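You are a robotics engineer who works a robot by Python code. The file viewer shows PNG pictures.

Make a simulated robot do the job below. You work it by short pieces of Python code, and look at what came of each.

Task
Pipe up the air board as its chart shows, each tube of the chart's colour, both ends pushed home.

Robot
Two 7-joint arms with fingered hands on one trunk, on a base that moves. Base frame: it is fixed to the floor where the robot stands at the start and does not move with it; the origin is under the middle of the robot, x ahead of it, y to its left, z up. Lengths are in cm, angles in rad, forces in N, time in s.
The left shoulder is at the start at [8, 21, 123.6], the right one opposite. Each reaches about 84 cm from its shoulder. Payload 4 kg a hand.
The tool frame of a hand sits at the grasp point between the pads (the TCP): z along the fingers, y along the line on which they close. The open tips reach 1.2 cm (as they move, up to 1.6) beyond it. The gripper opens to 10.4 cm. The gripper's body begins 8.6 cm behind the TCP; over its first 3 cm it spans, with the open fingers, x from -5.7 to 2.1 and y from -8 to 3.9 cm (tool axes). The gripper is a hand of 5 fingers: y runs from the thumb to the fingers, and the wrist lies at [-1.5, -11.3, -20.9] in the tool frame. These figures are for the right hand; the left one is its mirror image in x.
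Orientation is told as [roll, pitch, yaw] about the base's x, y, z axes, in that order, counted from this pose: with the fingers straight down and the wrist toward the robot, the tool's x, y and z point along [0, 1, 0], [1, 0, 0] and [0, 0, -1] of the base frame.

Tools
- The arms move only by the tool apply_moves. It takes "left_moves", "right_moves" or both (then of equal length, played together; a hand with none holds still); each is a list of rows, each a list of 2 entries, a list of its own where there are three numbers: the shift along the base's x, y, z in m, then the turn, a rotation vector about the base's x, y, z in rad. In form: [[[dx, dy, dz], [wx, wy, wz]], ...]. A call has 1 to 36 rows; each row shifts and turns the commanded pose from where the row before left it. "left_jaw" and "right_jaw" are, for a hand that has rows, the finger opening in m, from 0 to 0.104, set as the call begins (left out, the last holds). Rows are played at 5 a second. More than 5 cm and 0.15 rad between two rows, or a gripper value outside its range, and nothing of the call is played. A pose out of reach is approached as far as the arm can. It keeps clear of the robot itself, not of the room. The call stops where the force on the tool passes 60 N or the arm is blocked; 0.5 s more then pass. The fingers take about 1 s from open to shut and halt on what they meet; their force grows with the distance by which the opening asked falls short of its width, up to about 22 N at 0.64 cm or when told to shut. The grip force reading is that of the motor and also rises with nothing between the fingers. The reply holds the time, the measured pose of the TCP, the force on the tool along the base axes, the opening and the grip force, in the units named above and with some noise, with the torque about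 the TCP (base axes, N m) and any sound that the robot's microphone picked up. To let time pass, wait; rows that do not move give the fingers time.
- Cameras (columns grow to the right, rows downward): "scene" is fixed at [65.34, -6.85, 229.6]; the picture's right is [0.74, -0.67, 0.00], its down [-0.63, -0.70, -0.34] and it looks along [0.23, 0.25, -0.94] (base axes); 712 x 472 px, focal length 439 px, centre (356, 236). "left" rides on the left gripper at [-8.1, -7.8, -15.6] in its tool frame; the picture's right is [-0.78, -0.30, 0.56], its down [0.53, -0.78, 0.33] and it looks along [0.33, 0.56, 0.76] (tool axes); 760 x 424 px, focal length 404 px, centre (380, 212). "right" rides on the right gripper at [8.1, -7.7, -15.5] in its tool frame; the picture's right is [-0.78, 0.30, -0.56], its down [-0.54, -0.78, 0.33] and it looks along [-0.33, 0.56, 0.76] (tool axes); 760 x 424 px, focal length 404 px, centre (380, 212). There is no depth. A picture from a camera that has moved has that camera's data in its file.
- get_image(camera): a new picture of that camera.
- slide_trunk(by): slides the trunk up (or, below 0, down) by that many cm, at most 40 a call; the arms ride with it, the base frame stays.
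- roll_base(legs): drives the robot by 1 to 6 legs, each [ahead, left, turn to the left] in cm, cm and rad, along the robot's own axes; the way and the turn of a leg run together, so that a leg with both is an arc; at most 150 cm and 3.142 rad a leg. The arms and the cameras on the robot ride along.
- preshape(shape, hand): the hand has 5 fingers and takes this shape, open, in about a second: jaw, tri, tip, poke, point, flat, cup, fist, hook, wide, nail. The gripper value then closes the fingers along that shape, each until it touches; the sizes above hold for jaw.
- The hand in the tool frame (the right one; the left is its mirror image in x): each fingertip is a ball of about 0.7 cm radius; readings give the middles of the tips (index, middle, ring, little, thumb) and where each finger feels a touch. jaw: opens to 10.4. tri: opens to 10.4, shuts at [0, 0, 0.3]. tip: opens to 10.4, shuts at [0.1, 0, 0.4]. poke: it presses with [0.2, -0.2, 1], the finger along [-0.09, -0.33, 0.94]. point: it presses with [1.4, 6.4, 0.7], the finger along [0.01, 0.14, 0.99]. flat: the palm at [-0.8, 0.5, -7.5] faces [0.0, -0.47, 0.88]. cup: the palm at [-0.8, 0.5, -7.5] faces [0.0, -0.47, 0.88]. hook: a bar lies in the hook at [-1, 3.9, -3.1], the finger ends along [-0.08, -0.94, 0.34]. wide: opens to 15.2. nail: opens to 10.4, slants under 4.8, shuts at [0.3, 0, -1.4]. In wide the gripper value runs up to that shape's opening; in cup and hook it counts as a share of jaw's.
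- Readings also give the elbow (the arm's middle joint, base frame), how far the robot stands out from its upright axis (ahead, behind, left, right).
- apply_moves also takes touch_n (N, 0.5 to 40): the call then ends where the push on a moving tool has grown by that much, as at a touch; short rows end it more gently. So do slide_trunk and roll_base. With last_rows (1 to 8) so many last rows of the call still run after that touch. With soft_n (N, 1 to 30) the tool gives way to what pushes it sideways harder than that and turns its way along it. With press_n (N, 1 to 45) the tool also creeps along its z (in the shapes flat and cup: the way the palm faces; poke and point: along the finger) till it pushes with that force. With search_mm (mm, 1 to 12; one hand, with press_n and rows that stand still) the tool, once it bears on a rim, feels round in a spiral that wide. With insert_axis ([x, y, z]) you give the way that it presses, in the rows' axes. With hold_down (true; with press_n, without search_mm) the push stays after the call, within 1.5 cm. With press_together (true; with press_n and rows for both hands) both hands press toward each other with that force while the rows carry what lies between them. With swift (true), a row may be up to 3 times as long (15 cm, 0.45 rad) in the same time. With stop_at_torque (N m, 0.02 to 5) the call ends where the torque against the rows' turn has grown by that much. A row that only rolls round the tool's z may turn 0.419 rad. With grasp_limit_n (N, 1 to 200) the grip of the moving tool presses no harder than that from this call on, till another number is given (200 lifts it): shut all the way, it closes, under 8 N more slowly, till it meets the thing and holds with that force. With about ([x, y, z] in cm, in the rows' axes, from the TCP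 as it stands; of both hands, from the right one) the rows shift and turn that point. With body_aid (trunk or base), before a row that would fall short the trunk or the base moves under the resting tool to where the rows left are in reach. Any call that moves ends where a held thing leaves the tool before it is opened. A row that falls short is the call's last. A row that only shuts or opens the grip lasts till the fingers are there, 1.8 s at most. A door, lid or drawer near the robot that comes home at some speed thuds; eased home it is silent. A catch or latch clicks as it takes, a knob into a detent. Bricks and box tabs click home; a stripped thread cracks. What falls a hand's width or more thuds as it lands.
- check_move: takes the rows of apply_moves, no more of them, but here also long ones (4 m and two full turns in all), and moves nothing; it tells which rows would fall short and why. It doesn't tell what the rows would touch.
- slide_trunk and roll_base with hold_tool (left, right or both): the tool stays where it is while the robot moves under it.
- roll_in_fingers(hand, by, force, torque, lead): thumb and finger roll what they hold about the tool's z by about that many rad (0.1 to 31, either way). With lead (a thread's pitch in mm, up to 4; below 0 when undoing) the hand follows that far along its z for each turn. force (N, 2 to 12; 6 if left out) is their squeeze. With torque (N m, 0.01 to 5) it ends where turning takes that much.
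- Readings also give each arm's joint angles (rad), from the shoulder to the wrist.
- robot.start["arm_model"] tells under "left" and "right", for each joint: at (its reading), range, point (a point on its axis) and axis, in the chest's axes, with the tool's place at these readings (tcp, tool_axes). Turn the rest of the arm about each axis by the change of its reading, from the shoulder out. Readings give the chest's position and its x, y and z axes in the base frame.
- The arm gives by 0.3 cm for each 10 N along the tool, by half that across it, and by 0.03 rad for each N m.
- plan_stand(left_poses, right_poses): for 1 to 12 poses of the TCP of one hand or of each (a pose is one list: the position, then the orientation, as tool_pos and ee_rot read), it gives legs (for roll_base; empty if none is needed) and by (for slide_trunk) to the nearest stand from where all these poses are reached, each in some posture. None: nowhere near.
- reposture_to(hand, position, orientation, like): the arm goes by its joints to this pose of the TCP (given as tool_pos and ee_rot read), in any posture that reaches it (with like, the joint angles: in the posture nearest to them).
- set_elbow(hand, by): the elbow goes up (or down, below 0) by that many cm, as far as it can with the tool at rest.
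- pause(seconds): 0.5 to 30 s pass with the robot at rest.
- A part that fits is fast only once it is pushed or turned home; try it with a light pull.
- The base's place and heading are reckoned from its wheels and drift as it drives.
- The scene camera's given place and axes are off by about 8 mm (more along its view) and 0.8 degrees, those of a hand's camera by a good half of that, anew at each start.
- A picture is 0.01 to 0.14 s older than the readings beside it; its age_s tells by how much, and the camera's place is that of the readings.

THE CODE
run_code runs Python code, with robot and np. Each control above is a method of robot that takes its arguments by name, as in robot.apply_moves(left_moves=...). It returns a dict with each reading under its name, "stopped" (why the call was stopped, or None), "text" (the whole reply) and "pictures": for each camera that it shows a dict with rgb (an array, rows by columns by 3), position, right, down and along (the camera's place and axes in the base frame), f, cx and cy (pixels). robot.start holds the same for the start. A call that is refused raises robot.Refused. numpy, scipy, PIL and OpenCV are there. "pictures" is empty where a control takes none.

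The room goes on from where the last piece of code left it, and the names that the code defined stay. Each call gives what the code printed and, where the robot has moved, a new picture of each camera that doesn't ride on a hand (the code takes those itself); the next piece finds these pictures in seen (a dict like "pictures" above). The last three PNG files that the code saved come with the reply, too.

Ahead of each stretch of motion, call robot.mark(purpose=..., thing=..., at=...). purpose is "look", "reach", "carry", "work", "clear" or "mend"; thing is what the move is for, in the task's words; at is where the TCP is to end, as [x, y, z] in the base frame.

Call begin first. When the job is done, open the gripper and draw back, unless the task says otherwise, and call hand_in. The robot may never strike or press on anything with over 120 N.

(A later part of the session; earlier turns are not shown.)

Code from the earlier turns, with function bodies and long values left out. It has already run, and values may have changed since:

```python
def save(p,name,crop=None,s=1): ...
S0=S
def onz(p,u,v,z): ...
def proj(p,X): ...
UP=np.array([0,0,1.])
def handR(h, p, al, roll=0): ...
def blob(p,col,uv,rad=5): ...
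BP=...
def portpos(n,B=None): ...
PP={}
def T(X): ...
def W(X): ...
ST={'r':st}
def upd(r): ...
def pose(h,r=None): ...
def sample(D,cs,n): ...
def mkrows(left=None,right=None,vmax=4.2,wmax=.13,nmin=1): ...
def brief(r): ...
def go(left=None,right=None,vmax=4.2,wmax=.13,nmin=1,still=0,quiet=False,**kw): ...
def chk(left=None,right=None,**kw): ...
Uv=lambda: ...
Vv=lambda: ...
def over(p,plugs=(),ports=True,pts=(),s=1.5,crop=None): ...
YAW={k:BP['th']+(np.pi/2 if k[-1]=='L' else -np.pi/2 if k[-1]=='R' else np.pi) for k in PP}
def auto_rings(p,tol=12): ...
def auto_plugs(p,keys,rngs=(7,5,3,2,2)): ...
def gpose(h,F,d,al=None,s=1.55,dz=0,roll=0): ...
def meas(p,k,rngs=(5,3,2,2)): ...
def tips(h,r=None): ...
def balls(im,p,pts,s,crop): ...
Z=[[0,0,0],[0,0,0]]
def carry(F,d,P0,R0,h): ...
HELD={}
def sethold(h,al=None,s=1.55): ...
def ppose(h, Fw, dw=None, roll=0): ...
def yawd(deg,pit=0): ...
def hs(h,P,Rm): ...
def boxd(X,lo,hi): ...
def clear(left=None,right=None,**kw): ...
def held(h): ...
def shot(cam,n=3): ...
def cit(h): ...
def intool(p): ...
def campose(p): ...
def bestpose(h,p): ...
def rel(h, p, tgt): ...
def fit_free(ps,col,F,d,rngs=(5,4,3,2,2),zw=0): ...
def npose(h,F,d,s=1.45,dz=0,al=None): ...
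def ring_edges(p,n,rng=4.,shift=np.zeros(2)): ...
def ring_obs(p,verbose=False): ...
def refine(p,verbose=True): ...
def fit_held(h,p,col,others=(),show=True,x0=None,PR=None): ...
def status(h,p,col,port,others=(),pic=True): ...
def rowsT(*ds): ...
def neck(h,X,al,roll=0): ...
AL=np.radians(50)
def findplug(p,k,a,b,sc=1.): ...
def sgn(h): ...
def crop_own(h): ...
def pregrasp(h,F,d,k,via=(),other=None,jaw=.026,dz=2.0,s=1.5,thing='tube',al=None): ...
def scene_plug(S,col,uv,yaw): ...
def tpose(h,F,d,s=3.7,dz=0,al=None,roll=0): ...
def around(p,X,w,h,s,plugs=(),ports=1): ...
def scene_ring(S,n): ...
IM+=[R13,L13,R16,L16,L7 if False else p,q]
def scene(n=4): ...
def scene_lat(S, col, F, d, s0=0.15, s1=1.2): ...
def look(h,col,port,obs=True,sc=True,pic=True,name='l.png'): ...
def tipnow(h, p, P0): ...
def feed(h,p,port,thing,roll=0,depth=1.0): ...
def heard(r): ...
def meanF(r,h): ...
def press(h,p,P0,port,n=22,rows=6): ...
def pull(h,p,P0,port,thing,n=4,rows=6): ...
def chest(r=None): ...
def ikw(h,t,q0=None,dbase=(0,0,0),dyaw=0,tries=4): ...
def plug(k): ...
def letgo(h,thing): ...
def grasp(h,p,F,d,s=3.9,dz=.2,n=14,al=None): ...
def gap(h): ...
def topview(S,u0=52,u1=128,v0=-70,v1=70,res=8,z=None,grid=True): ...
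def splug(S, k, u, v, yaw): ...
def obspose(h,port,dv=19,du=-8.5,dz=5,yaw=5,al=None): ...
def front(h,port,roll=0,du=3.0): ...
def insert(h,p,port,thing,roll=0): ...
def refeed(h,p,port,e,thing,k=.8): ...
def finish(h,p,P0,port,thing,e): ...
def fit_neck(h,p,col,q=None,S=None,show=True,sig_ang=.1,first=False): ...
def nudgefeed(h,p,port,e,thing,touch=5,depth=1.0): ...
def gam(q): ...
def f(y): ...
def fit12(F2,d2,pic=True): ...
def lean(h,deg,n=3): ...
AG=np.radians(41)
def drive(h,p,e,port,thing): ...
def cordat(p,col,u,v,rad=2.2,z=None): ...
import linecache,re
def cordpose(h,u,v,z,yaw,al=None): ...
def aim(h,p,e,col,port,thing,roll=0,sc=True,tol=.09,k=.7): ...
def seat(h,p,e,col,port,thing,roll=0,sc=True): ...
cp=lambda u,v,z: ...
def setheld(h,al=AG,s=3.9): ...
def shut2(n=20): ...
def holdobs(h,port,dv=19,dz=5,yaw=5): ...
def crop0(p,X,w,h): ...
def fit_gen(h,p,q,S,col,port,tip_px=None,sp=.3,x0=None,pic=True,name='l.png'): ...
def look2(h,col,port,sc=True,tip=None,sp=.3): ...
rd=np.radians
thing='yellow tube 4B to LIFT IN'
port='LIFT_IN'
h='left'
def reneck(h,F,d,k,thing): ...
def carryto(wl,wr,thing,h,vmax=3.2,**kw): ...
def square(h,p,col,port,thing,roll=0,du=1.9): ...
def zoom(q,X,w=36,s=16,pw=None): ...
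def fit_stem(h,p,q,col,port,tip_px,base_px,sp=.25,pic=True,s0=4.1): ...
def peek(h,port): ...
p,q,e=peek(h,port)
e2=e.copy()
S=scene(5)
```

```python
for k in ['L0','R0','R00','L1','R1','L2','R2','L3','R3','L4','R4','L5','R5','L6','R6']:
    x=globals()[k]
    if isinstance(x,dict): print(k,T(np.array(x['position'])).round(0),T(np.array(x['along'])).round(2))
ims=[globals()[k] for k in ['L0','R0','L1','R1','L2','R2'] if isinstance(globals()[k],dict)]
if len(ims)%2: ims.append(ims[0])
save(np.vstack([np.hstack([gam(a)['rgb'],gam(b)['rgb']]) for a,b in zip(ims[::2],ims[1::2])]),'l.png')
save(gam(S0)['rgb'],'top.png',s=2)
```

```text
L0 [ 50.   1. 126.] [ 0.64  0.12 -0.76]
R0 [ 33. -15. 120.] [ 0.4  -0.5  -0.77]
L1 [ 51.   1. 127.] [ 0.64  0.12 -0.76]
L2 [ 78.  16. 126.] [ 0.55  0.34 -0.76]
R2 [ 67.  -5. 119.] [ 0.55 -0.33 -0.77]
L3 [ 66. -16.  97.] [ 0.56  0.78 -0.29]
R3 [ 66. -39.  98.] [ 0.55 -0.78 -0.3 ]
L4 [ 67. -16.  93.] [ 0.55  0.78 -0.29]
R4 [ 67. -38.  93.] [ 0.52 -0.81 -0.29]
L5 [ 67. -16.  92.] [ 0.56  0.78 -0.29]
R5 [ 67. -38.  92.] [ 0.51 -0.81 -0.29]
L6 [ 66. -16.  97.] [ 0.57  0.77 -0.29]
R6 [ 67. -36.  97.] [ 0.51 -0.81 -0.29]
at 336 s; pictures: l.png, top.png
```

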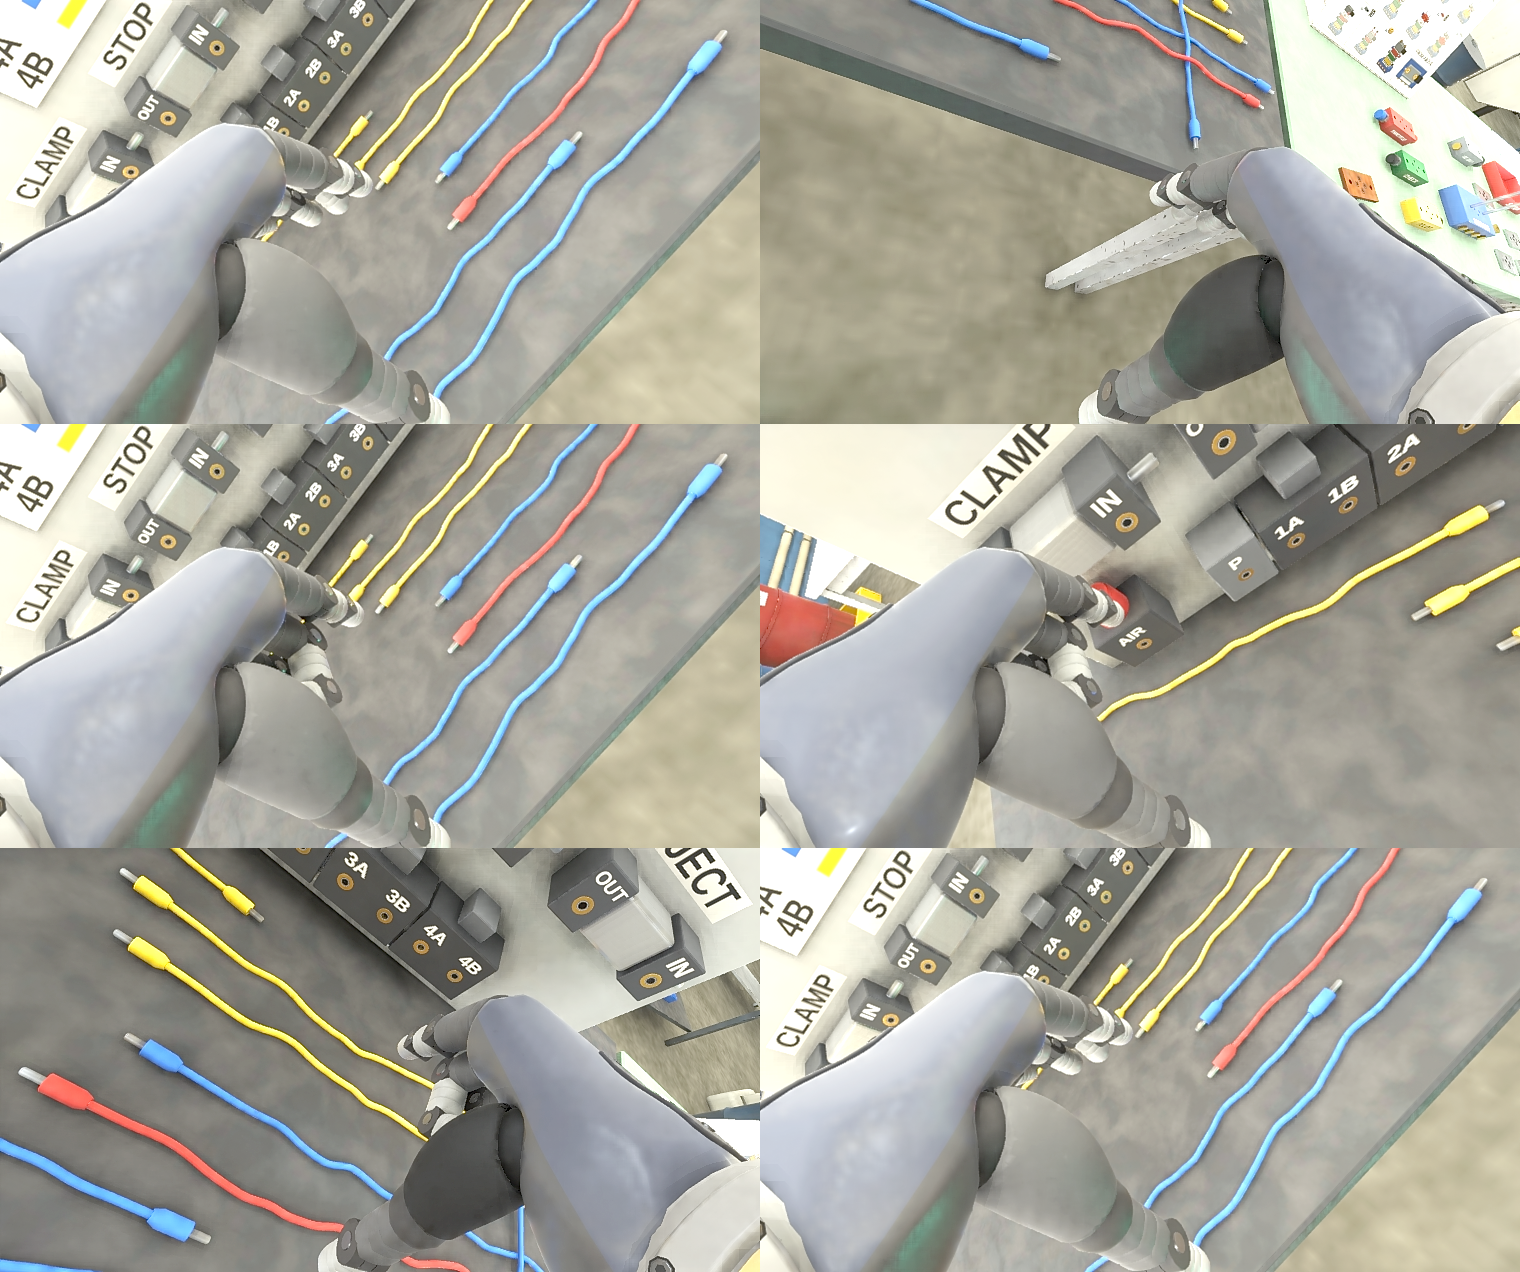

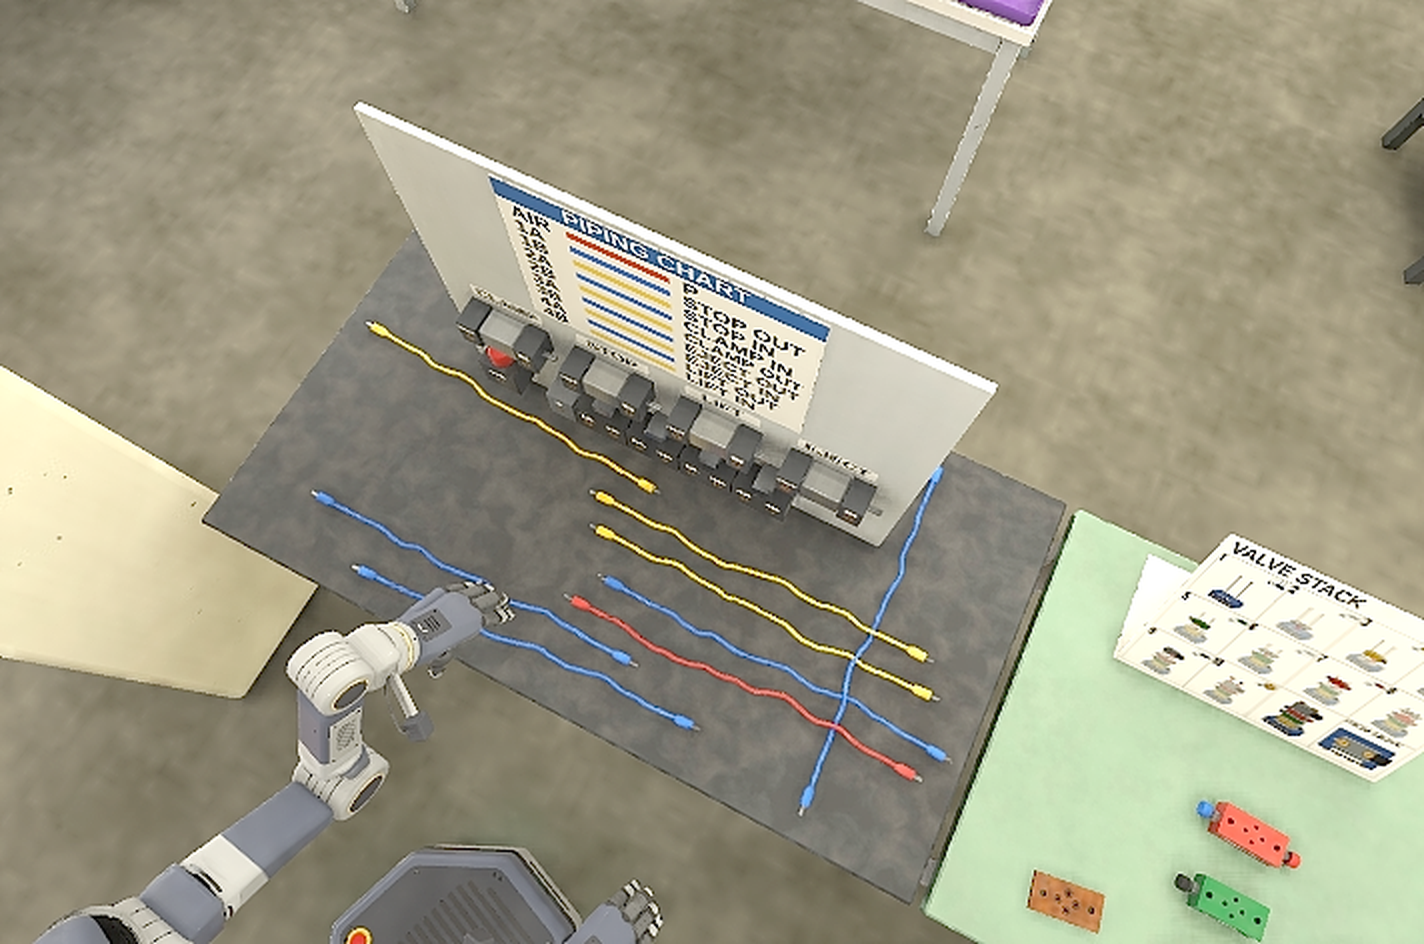

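```python
up=letgo('left',thing);h='left';thing='blue tube 4A to LIFT OUT';port='LIFT_OUT'
d=yawd(98);F=W([65.6,19,BP['zt']]);t=npose(h,F,d,s=3.9,dz=7,al=AG)
wl=[up,(W([84,-4,112]),handR(h,yawd(20),AG)),(W([70,11,104]),handR(h,yawd(70),AG)),t]
wr=[obspose('right',port)]
o=clear(wl,wr);rows=mkrows(wl,wr,vmax=3.8,wmax=.13);tx=robot.check_move(**rows)['text'];print(tx[:300])
assert 'every row' in tx and o[:,:2].min()>0
robot.mark(purpose='reach',thing=thing,at=npose(h,F,d,s=3.9,al=AG)[0].tolist())
r=go(wl,wr,vmax=3.8,wmax=.13)
p=refine(shot(h));save(over(gam(p),[(F,d)],s=1.5),'l.png')
S=scene(5);save(topview(S,52,112,-62,62,9),'top.png')
```

```text
17 rows; min hand-hand 8.6, board 2.2, table 7.0; max sep 50.7
every row is in reach
left fingertips at the last pose, as now bent (base frame): [[58.4, 38.2, 93.8], [57.2, 35.9, 97.2], [56.6, 36.4, 98.7], [56.4, 36.7, 100.2], [55.2, 36.4, 93.9]]
right fingertips at the last pose, as now bent (base frame): [[92.1, 11.6, 113.3], [91.2, 8.9, 116.3], [91.8, 8.8, 1
t 341.5 stopped: None
  left [66.19 16.32 93.01] F [ 0.82 -0.09 -0.9 ] open 2.01 grip 0.1 elb [38.02 19.3  93.4 ] q [-0.19  0.02 -0.55  2.06 -0.98 -1.89  0.2 ]
  right [ 91.64 -22.76 112.64] F [ 0.38 -0.99  0.4 ] open 2.0 grip 0.1 elb [ 59.09 -33.71 103.45] q [ 0.43  0.91 -0.19  1.54  1.04 -1.65 -1.69]
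  > left joints allow a turn about the tool's z of: [0.873, -0.349]
  > right joints allow a turn about the tool's z of: [5.585, -2.443]
left ['AIR'] e [-0.02  0.02 -0.01] res 0.09
at 342 s; pictures: scene, l.png, top.png
```

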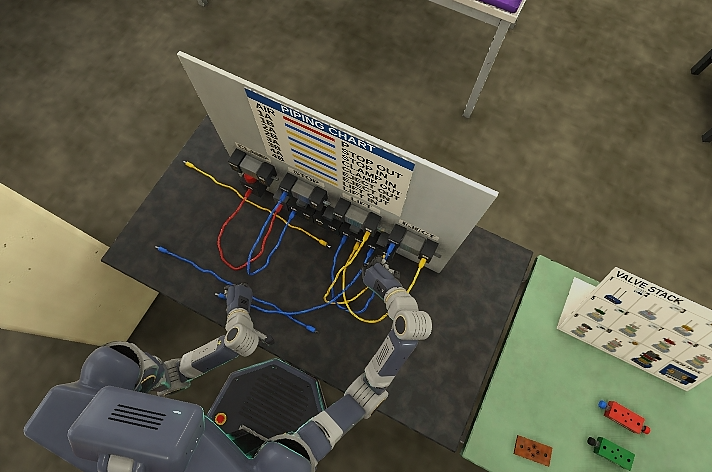

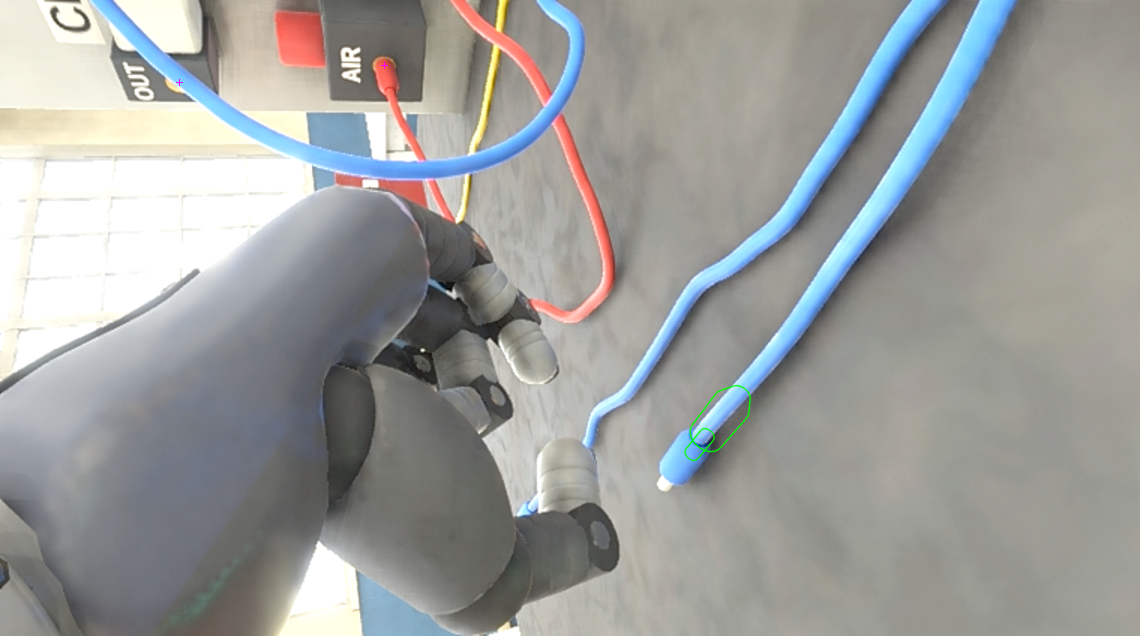

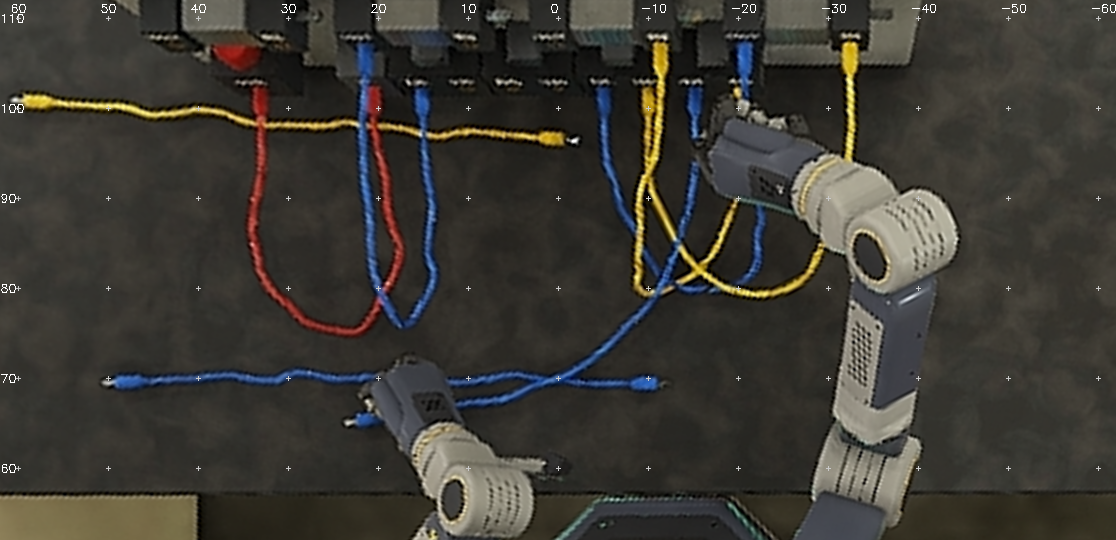

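```python
X=onz(p,685/1.5,458/1.5,BP['zt']);PP['b0L']=X;YAW['b0L']=BP['th']+rd(100)
F,d=meas(p,'b0L',rngs=(7,5,3,2,2));PP['b0L']=F-1.2*d;YAW['b0L']=np.arctan2(d[1],d[0])
save(around(gam(p),F,120,120,4,[(F,d)]),'h.png')
t=rel(h,p,npose(h,F,d,s=3.9,dz=2,al=AG));chk([t,rel(h,p,npose(h,F,d,s=3.9,dz=.2,al=AG))],None)
go([t],None,vmax=2.5,nmin=3,quiet=True)
p=refine(shot(h));F,d=meas(p,'b0L',rngs=(6,4,2,2))
def grasp(h,p,F,d,s=3.9,dz=.2,n=14,al=None):
    al=AL if al is None else al
    t=rel(h,p,npose(h,F,d,s=s,dz=dz,al=al));go(**{h:[t]},vmax=1.2,nmin=3,quiet=True)
    r=upd(robot.apply_moves(**{h+'_moves':[Z,Z,Z,Z],h+'_jaw':0},grasp_limit_n=n));print('grasp',r['stopped'],gap(h),'grip',r[h+'_gripper_force'],'F',meanF(r,h))
    setheld(h,al,s);return r
r=grasp(h,p,F,d,al=AG,n=20)
assert 1.35<gap(h)[0]<1.9
P0,R0_=pose(h)
wl=[(P0+UP*3,R0_),ppose(h,W([70,13,97]),yawd(72,12)),ppose(h,W([81,3,106]),yawd(35,18)),ppose(h,W([92,-3,108.5]),yawd(8,10)),front(h,port,0,2.7)]
r=carryto(wl,None,thing,h)
p,e=look(h,'b',port)
```

```text
b0L [65.49 21.14 86.81] yaw 99.6 55 0.18
2 rows: every row is in reach
left fingertips at the last pose, as now bent (base frame): [[57.0, 41.4, 86.8], [55.8, 39.1, 90.1], [55.2, 39.5, 91.8], [54.9, 39.8, 93.0], [53.9, 39.5, 87.0]]
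left ['CLAMP_OUT'] e [ 0.05 -0.03 -0.08] res 0.24
b0L [65.51 21.24 86.81] yaw 99.5 25 0.11
grasp None (1.45, -5.42) grip 20.0 F [0.4  0.21 1.27]
17 rows; min hand-hand 9.1, board 4.3, table 1.9; max sep 55.6
t 350.5 stopped: None
  left [ 94.67  -4.55 106.6 ] F [-0.36  0.46  0.4 ] open 0.0 grip 8.5 elb [ 61.27  17.39 103.56] q [-0.05  0.93 -0.33  1.35  0.65 -1.34 -1.29]
  right [ 91.62 -22.79 112.65] F [ 0.2   0.25 -0.1 ] open 2.0 grip 0.1 elb [ 59.09 -33.71 103.45] q [ 0.43  0.91 -0.19  1.54  1.04 -1.66 -1.69]
  > left joints allow a turn about the tool's z of: [2.269, -4.189]
(1.29, -5.83) (3.63, -4.69)
left pitch 5.2 yaw 12.3 up -0.08 lat 0.05 s 3.92 [40] own 29 scene 1.49 (59)
 tip-port [-1.38 -1.41  0.29] dir yaw -11.9 pitch 5.2 rings 6 7
at 351 s; pictures: scene, h.png, l.png
```

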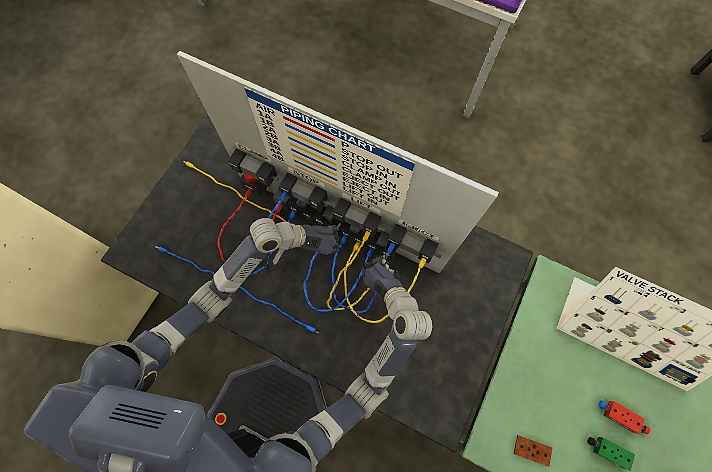

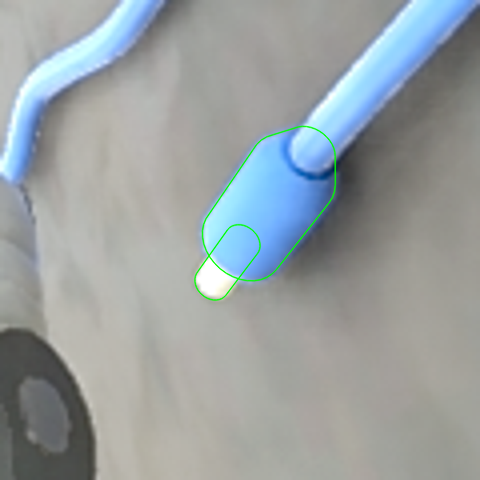

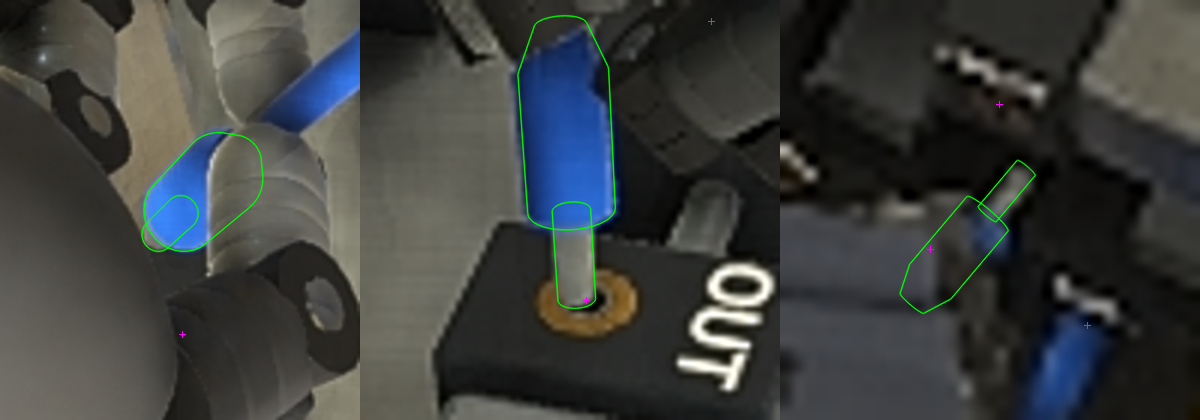

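```python
p=refine(shot('left',4),False);q=refine(shot('right',4),False)
e=fit_gen(h,p,q,None,'b',port,pic=False)
p,q,S,e=square(h,p,'b',port,thing);print(gap(h))
```

```text
tip [-1.39 -1.41  0.31] yaw,pitch [-11.7    6.08] s 3.91 miss [-0.    0.06  0.13] 44 68 None
5 rows; min hand-hand 8.7, board 2.5, table 20.8; max sep 20.1
tip [ 1.19 -0.09 -0.35] yaw,pitch [-2.1  -5.75] s 5.61 miss [-0.02 -0.07 -0.2 ] 36 17 None
(1.46, -5.83)
at 352 s; pictures: scene, l.png
```

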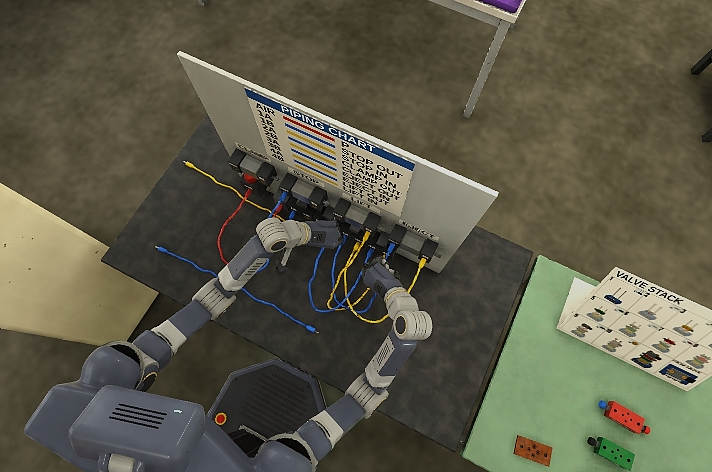

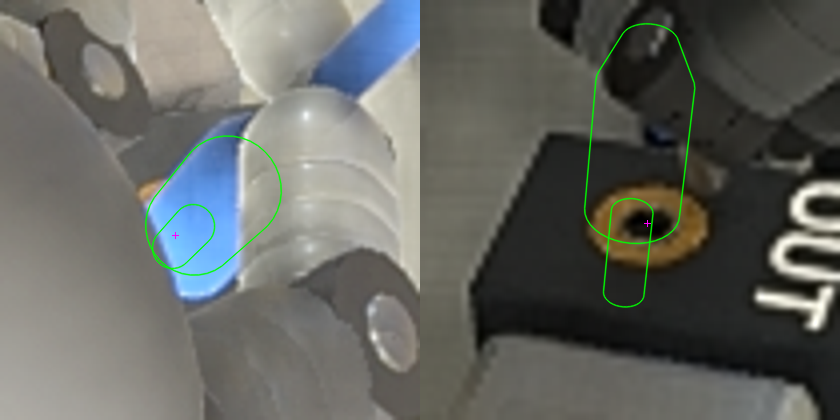

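```python
o0,im=zoom(q,portpos(port)-Uv(),w=40,s=14);print(o0)
def setx(h,pit,yaw,s=4.05):
    H=HELD[h];Rh=handR(h,Uv(),H['al']);d0=Rh.T@Uv();n0=Rh.T@UP;d_=d0*np.cos(rd(pit))+np.sin(rd(pit))*n0+rd(yaw)*np.array([0,1.,0]);d_/=np.linalg.norm(d_);H.update(d=d_,F=H['c0']+s*d_,x=np.array([rd(pit),rd(yaw),0,0,s]))
setx(h,10,6);P,Rm=campose(p);pw=(P+Rm@HELD[h]['F'],Rm@HELD[h]['d'])
save(np.hstack([around(gam(p),pw[0]-pw[1],80,80,7,[pw]),im]),'l.png');print((proj(q,pw[0]+1.45*pw[1])-o0)*14)
```

```text
[373 128]
[382.71 319.69]
at 352 s; pictures: l.png
```

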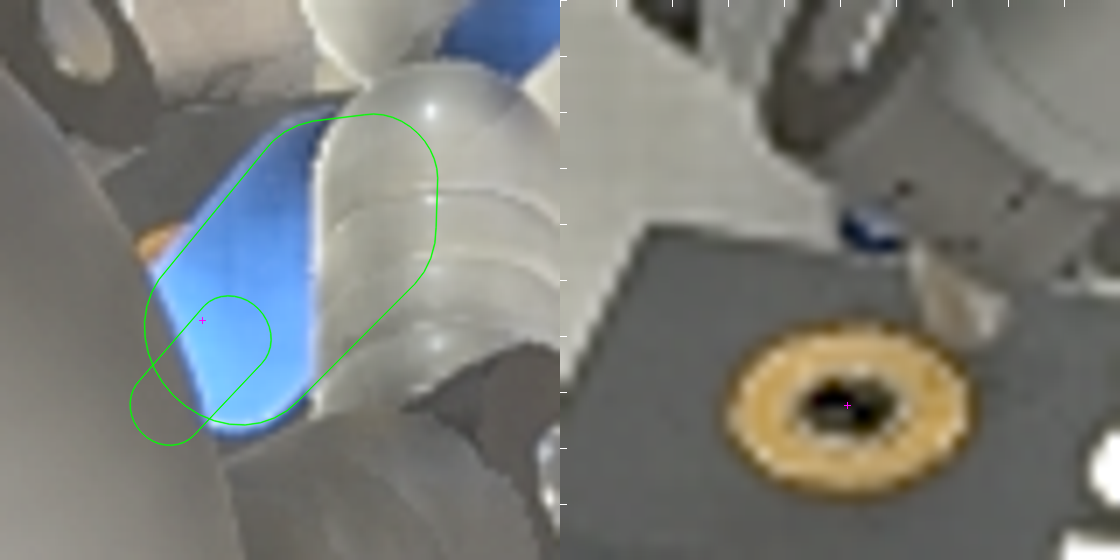

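```python
setx(h,11.5,6.8,4.1)
t=rel(h,p,ppose(h,portpos(port)-Uv()*1.9));o=clear([t],None,vmax=.8,wmax=.05,nmin=2)
go([t],None,vmax=.8,wmax=.05,nmin=2,quiet=True);print(gap(h))
p,q,e=peek(h,port)
```

```text
3 rows; min hand-hand 8.7, board 2.4, table 21.0; max sep 20.0
(1.46, -5.83)
rigid tip [-0.51 -0.04  0.1 ]
at 353 s; pictures: scene, l.png
```

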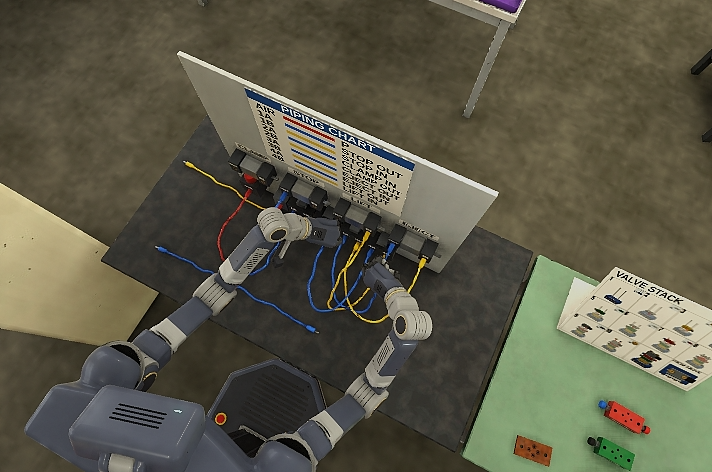

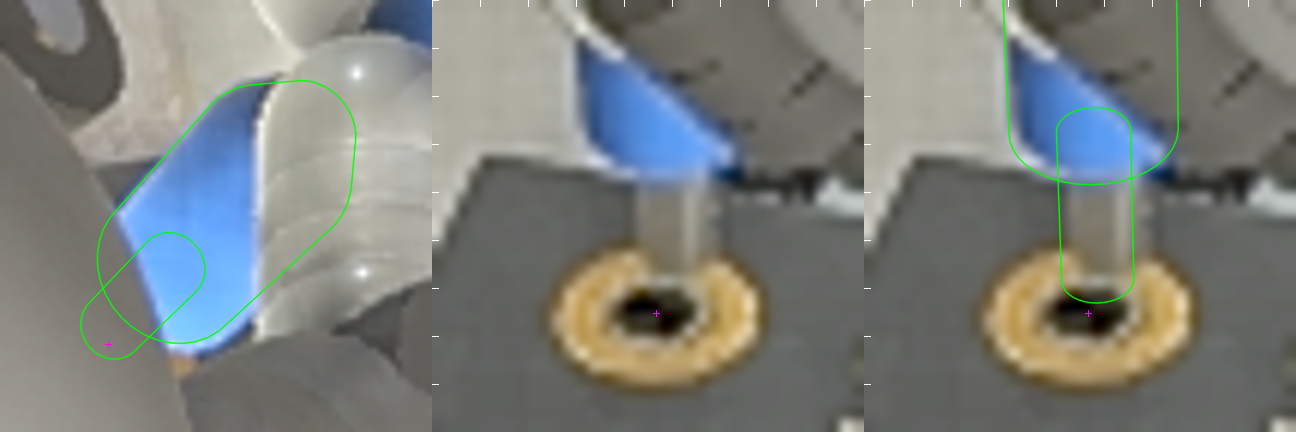

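```python
o0=crop0(q,portpos(port)-Uv(),36,36)
e=fit_stem(h,p,q,'b',port,o0+np.array([247,258])/12,o0+np.array([242,150])/12,s0=4.05)
```

```text
tip [-0.55  0.07  0.19] yaw,pitch [0.97 0.71] s 4.06 miss [ 0.    0.01 -0.02] 29 14
at 353 s; pictures: l.png
```

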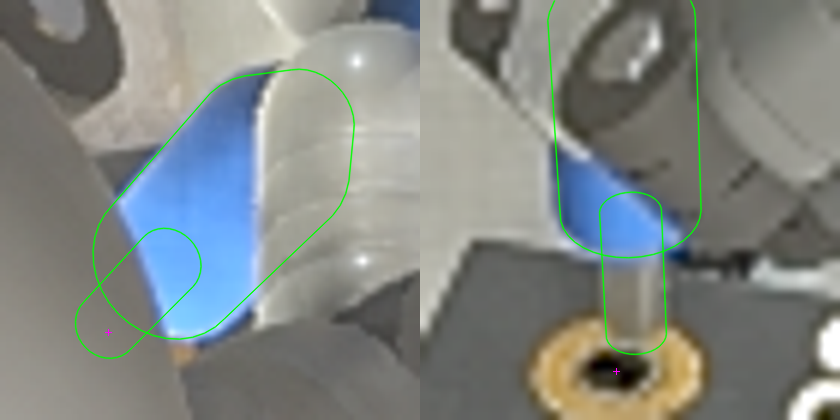

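```python
upd(robot.apply_moves(left_moves=rowsT([.25,-.07,-.15])))
p,q,e=peek(h,port)
```

```text
rigid tip [-0.3  -0.03 -0.09]
at 354 s; pictures: scene, l.png
```

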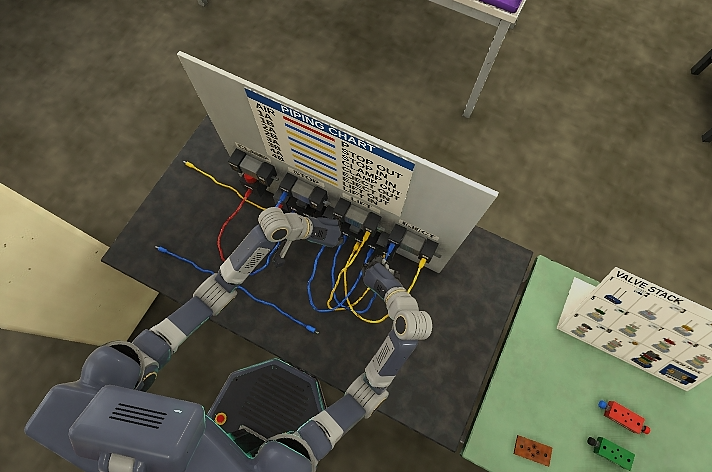

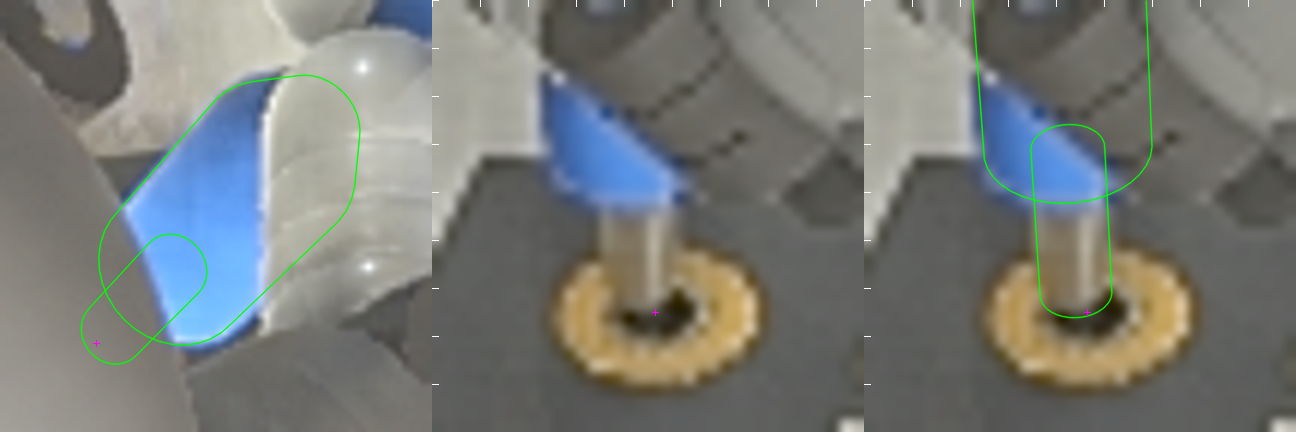

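```python
e2=np.array([-.3,-.02,-.075]);ok=drive(h,p,e2,port,thing)
```

```text
feed stopped in row 6 ( tip-port [0.68 0.03 0.09] F [-4.6  -0.31 -0.4 ]
press None ['heard: snap'] tip-port [1.88 0.08 0.07] F [-14.39   1.2   -1.4 ] open 0.0
pull None [] tip-port [1.18 0.19 0.02] F [5.26 0.07 0.9 ] mean [0.22 0.62 0.16]
OK LIFT_OUT
at 360 s; pictures: scene, h.png
```

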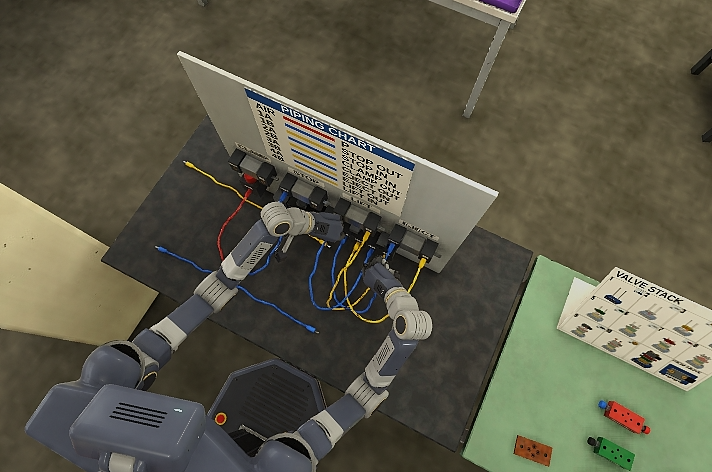

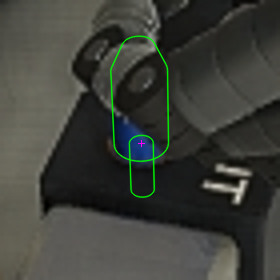

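```python
S=scene(5)
FR,dR=splug(S,'b1R',69.5,-9.7,-90);FL,dL=splug(S,'b1L',69.8,48.3,90)
tR=npose('right',FR,dR,s=3.9,dz=2.2,al=AG);tL=npose('left',FL,dL,s=3.9,dz=2.2,al=AG)
P0,R0_=pose('left');up=(P0+UP*3.5-Uv()*2,R0_)
wl=[up,(W([85,8,114]),handR('left',yawd(5),AG)),(W([75,36,108]),handR('left',yawd(50),AG)),(tL[0]+UP*7,handR('left',yawd(84),AG)),tL]
wr=[(W([78,-18,113]),handR('right',yawd(-20),AG)),(W([69,-9,101]),handR('right',yawd(-70),AG)),(tR[0]+UP*4,tR[1]),tR]
o=clear(wl,wr);chk(wl,wr);print(ikw('left',tL),ikw('right',tR))
```

```text
b1R [69.42 -9.71 86.81]
b1L [69.7  47.95 86.81]
20 rows; min hand-hand 8.7, board 2.1, table 2.1; max sep 54.4
20 rows: every row is in reach
left fingertips at the last pose, as now bent (base frame): [[49.8, 66.9, 88.7], [49.9, 64.6, 93.1], [49.4, 65.2, 94.7], [49.2, 65.8, 95.9], [48.6, 66.3, 89.0]]
right fingertips at the last pose, as now bent (base frame): [[69.1, 18.3, 88.9], [66.7, 18.9, 92.2], [66.6, 18.1, 93.9], [66.7, 17.7, 95.1], [65.8, 17.2, 89.0]]
(array([ 0.43, -0.02,  0.24,  1.91, -0.03, -0.97, -0.92]), np.float64(5.122563793855113e-05), array([36.73, 16.29, 93.48])) (array([-0.43,  0.34, -0.7 ,  1.59, -0.76, -1.99,  0.56]), np.float64(8.816826317338986e-05), array([ 47.48, -21.68,  94.59]))
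at 360 s; pictures: scene
```

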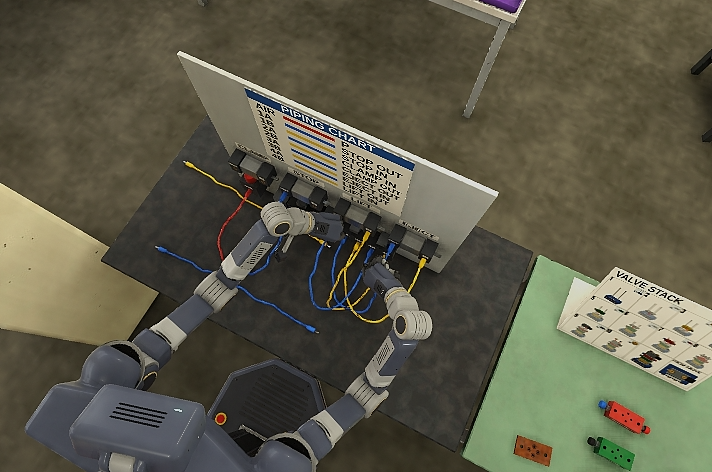

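```python
wl[0]=letgo('left',thing);thing='blue tube 2A to CLAMP IN'
robot.mark(purpose='reach',thing=thing,at=npose('right',FR,dR,s=3.9,al=AG)[0].tolist())
r=go(wl,wr,vmax=3.8,wmax=.13)
p=refine(shot('right'));FR,dR=meas(p,'b1R',rngs=(8,6,4,2,2))
q=refine(shot('left'));FL,dL=meas(q,'b1L',rngs=(8,6,4,2,2))
save(over(gam(p),[(FR,dR)],s=1.3),'r.png');save(over(gam(q),[(FL,dL)],s=1.5),'l.png')
S=scene(5);save(topview(S,52,112,-62,62,9),'top.png')
```

```text
t 366.3 stopped: None
  left [69.96 46.05 88.05] F [-0.33  0.55  0.2 ] open 2.01 grip 0.1 elb [36.49 16.42 93.34] q [ 0.64 -0.03  0.02  1.92 -0.05 -0.97 -0.91]
  right [69.47 -7.98 87.99] F [-0.82  0.09  0.  ] open 2.0 grip 0.1 elb [ 44.85 -20.15  94.12] q [-0.66  0.3  -0.39  1.59 -0.86 -1.92  0.49]
  > left joints allow a turn about the tool's z of: [1.571, -3.665]
  > right joints allow a turn about the tool's z of: [1.745, -1.396]
right ['3B', '4B', 'LIFT_IN', 'EJECT_IN'] e [-0.03 -0.03  0.05] res 0.37
b1R [69.51 -9.62 86.81] yaw -91.0 34 0.08
left no rings
b1L [69.78 48.   86.81] yaw 93.5 23 0.18
at 366 s; pictures: scene, r.png, l.png, top.png
```

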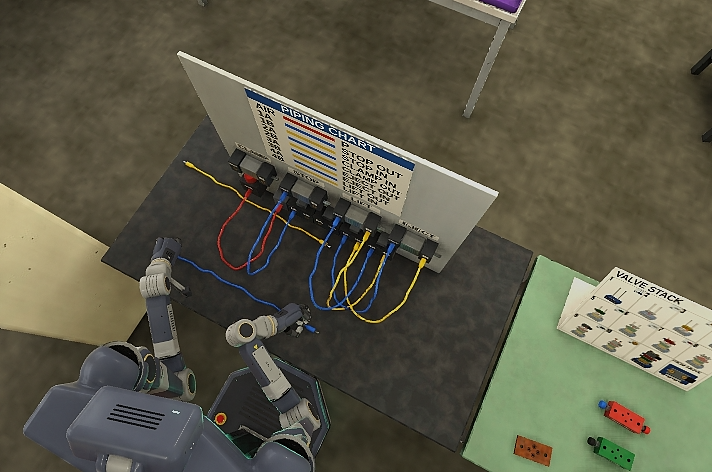

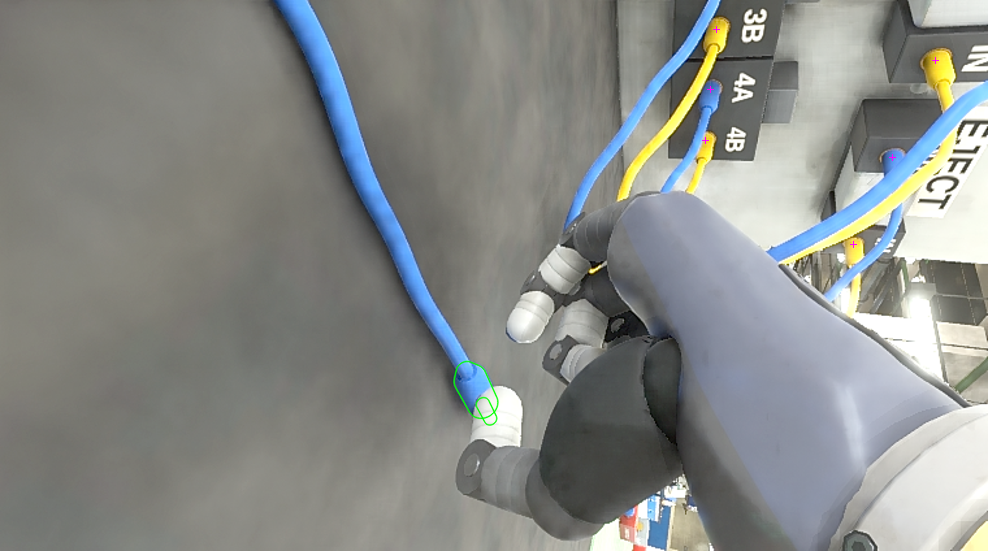

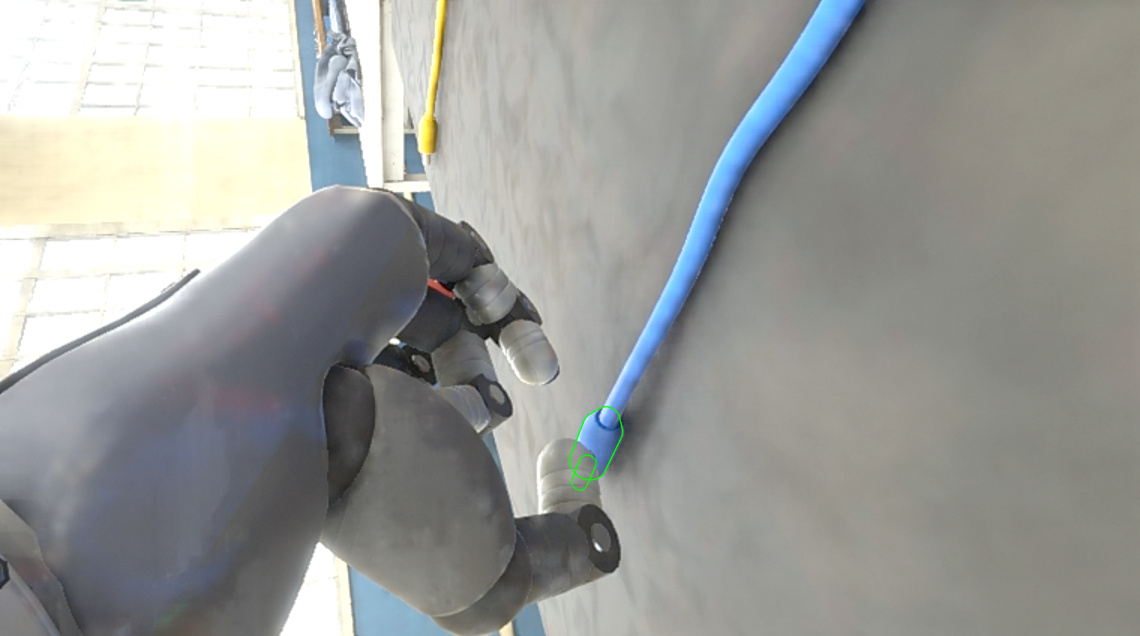

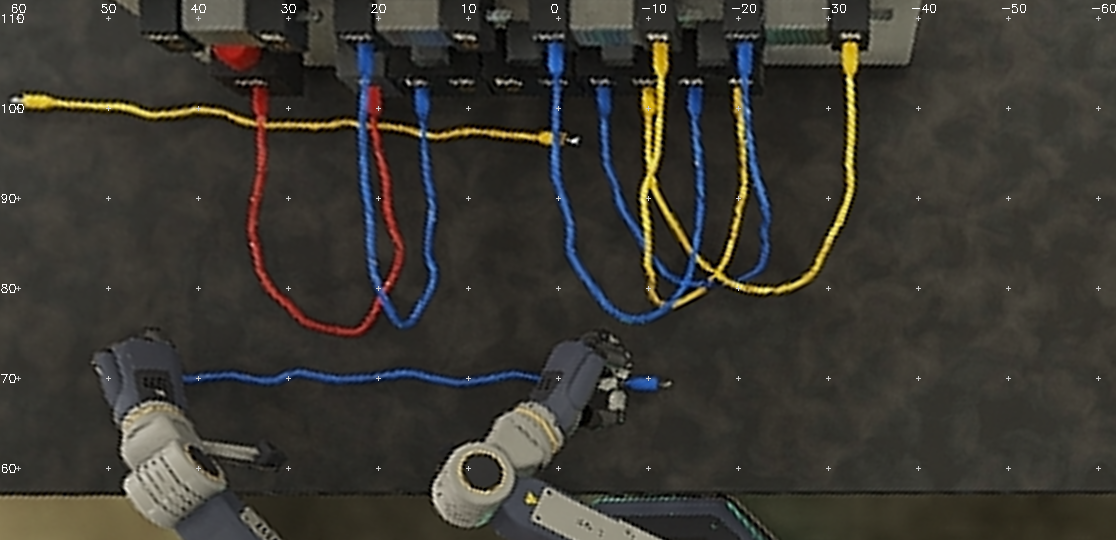

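```python
def grasp2(q,FL,dL,p,FR,dR):
    go([rel('left',q,npose('left',FL,dL,s=3.9,dz=.2,al=AG))],[rel('right',p,npose('right',FR,dR,s=3.9,dz=.2,al=AG))],vmax=1.2,nmin=3,quiet=True)
    r=upd(robot.apply_moves(left_moves=[Z]*4,right_moves=[Z]*4,left_jaw=0,right_jaw=0,grasp_limit_n=20));print(r['stopped'],gap('left'),gap('right'));setheld('left');setheld('right');return r
r=grasp2(q,FL,dL,p,FR,dR)
assert all(1.35<gap(x)[0]<1.9 for x in ('left','right'))
h='right';port='2A'
A=pose('left');B=pose('right')
wr=[(B[0]+UP*3,B[1]),cordpose('right',71,-2,98,-68),ppose(h,W([84,4,103]),yawd(-25,4),rd(-8)),ppose(h,W([94,4.3,98]),yawd(-4,0),rd(-15)),front(h,port,-15,2.7)]
wl=[(A[0]+UP*3,A[1]),cordpose('left',72,43,98,68),cordpose('left',81,35,106,25),(holdobs('left',port,dv=22)[0]+W([-2,1,4]),holdobs('left',port,dv=22)[1]),holdobs('left',port,dv=22)]
r=carryto(wl,wr,thing,h)
p,e=look(h,'b',port)
```

```text
None (1.55, -5.37) (1.76, -5.53)
17 rows; min hand-hand 11.5, board 4.2, table 1.6; max sep 54.3
t 374.4 stopped: None
  left [91.39 25.49 98.87] F [ 0.51 -0.94  0.2 ] open 0.0 grip 19.9 elb [53.26 26.86 98.74] q [ 0.52  0.68 -0.07  1.35  1.04 -1.59 -2.16]
  right [94.84  3.12 93.29] F [-0.34 -0.62 -0.1 ] open 0.01 grip 8.7 elb [ 58.69 -18.89 101.19] q [-0.27  0.81 -0.31  1.12  0.31 -1.15 -1.33]
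  > left joints allow a turn about the tool's z of: [3.665, -1.745]
  > right joints allow a turn about the tool's z of: [2.793, -1.222]
(1.57, -5.82) (1.63, -5.83)
right pitch 5.1 yaw 0.1 up -0.06 lat 0.01 s 4.01 [36] own 29 scene 0.40 (120)
 tip-port [-1.08 -0.23  0.4 ] dir yaw 1.2 pitch 4.8 rings 4 4
at 375 s; pictures: scene, l.png
```

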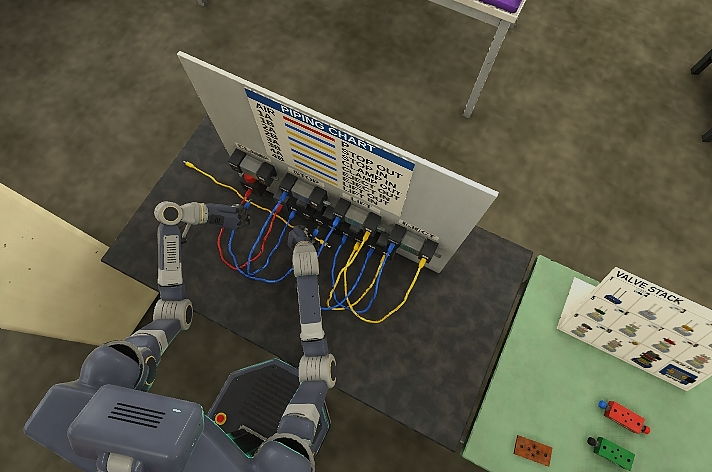

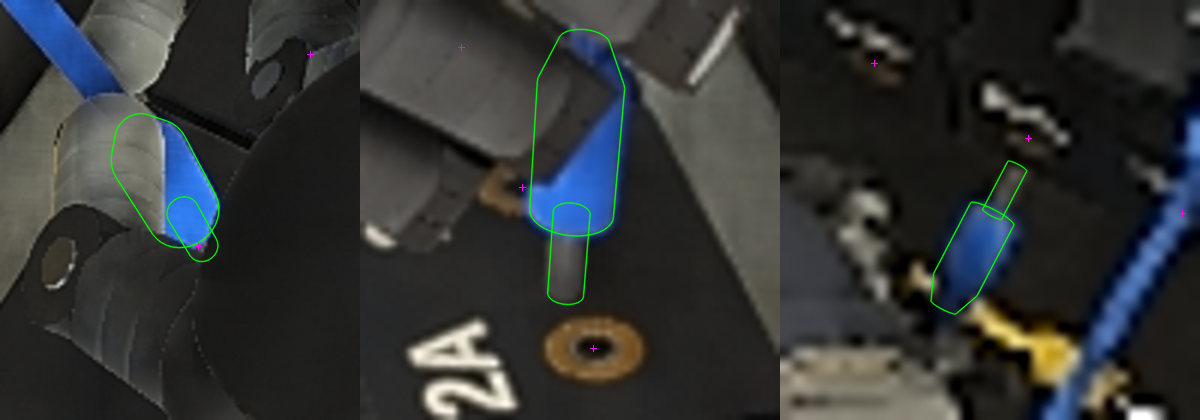

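```python
p,e,ok=seat(h,p,e,'b',port,thing,roll=-15)
```

```text
right pitch 4.8 yaw 0.9 up -0.05 lat -0.01 s 4.00 [36] own 29 scene 0.11 (117)
 tip-port [-0.5   0.18  0.04] dir yaw 1.0 pitch -0.5 rings 2 2
right pitch 5.1 yaw 0.5 up -0.05 lat -0.01 s 4.00 [36] own 29 scene 0.18 (106)
 tip-port [-0.28  0.01 -0.  ] dir yaw 0.6 pitch -0.0 rings 2 3
feed None tip-port [ 0.58  0.06 -0.03] F [-4.95  0.46 -0.5 ]
press None ['heard: snap'] tip-port [ 1.96  0.2  -0.27] F [-17.69  -1.94  -1.4 ] open 0.1
pull None [] tip-port [ 1.09  0.07 -0.13] F [ 6.79  0.46 -0.4 ] mean [-0.89 -0.2  -0.47]
OK 2A
at 382 s; pictures: scene, l.png, h.png
```

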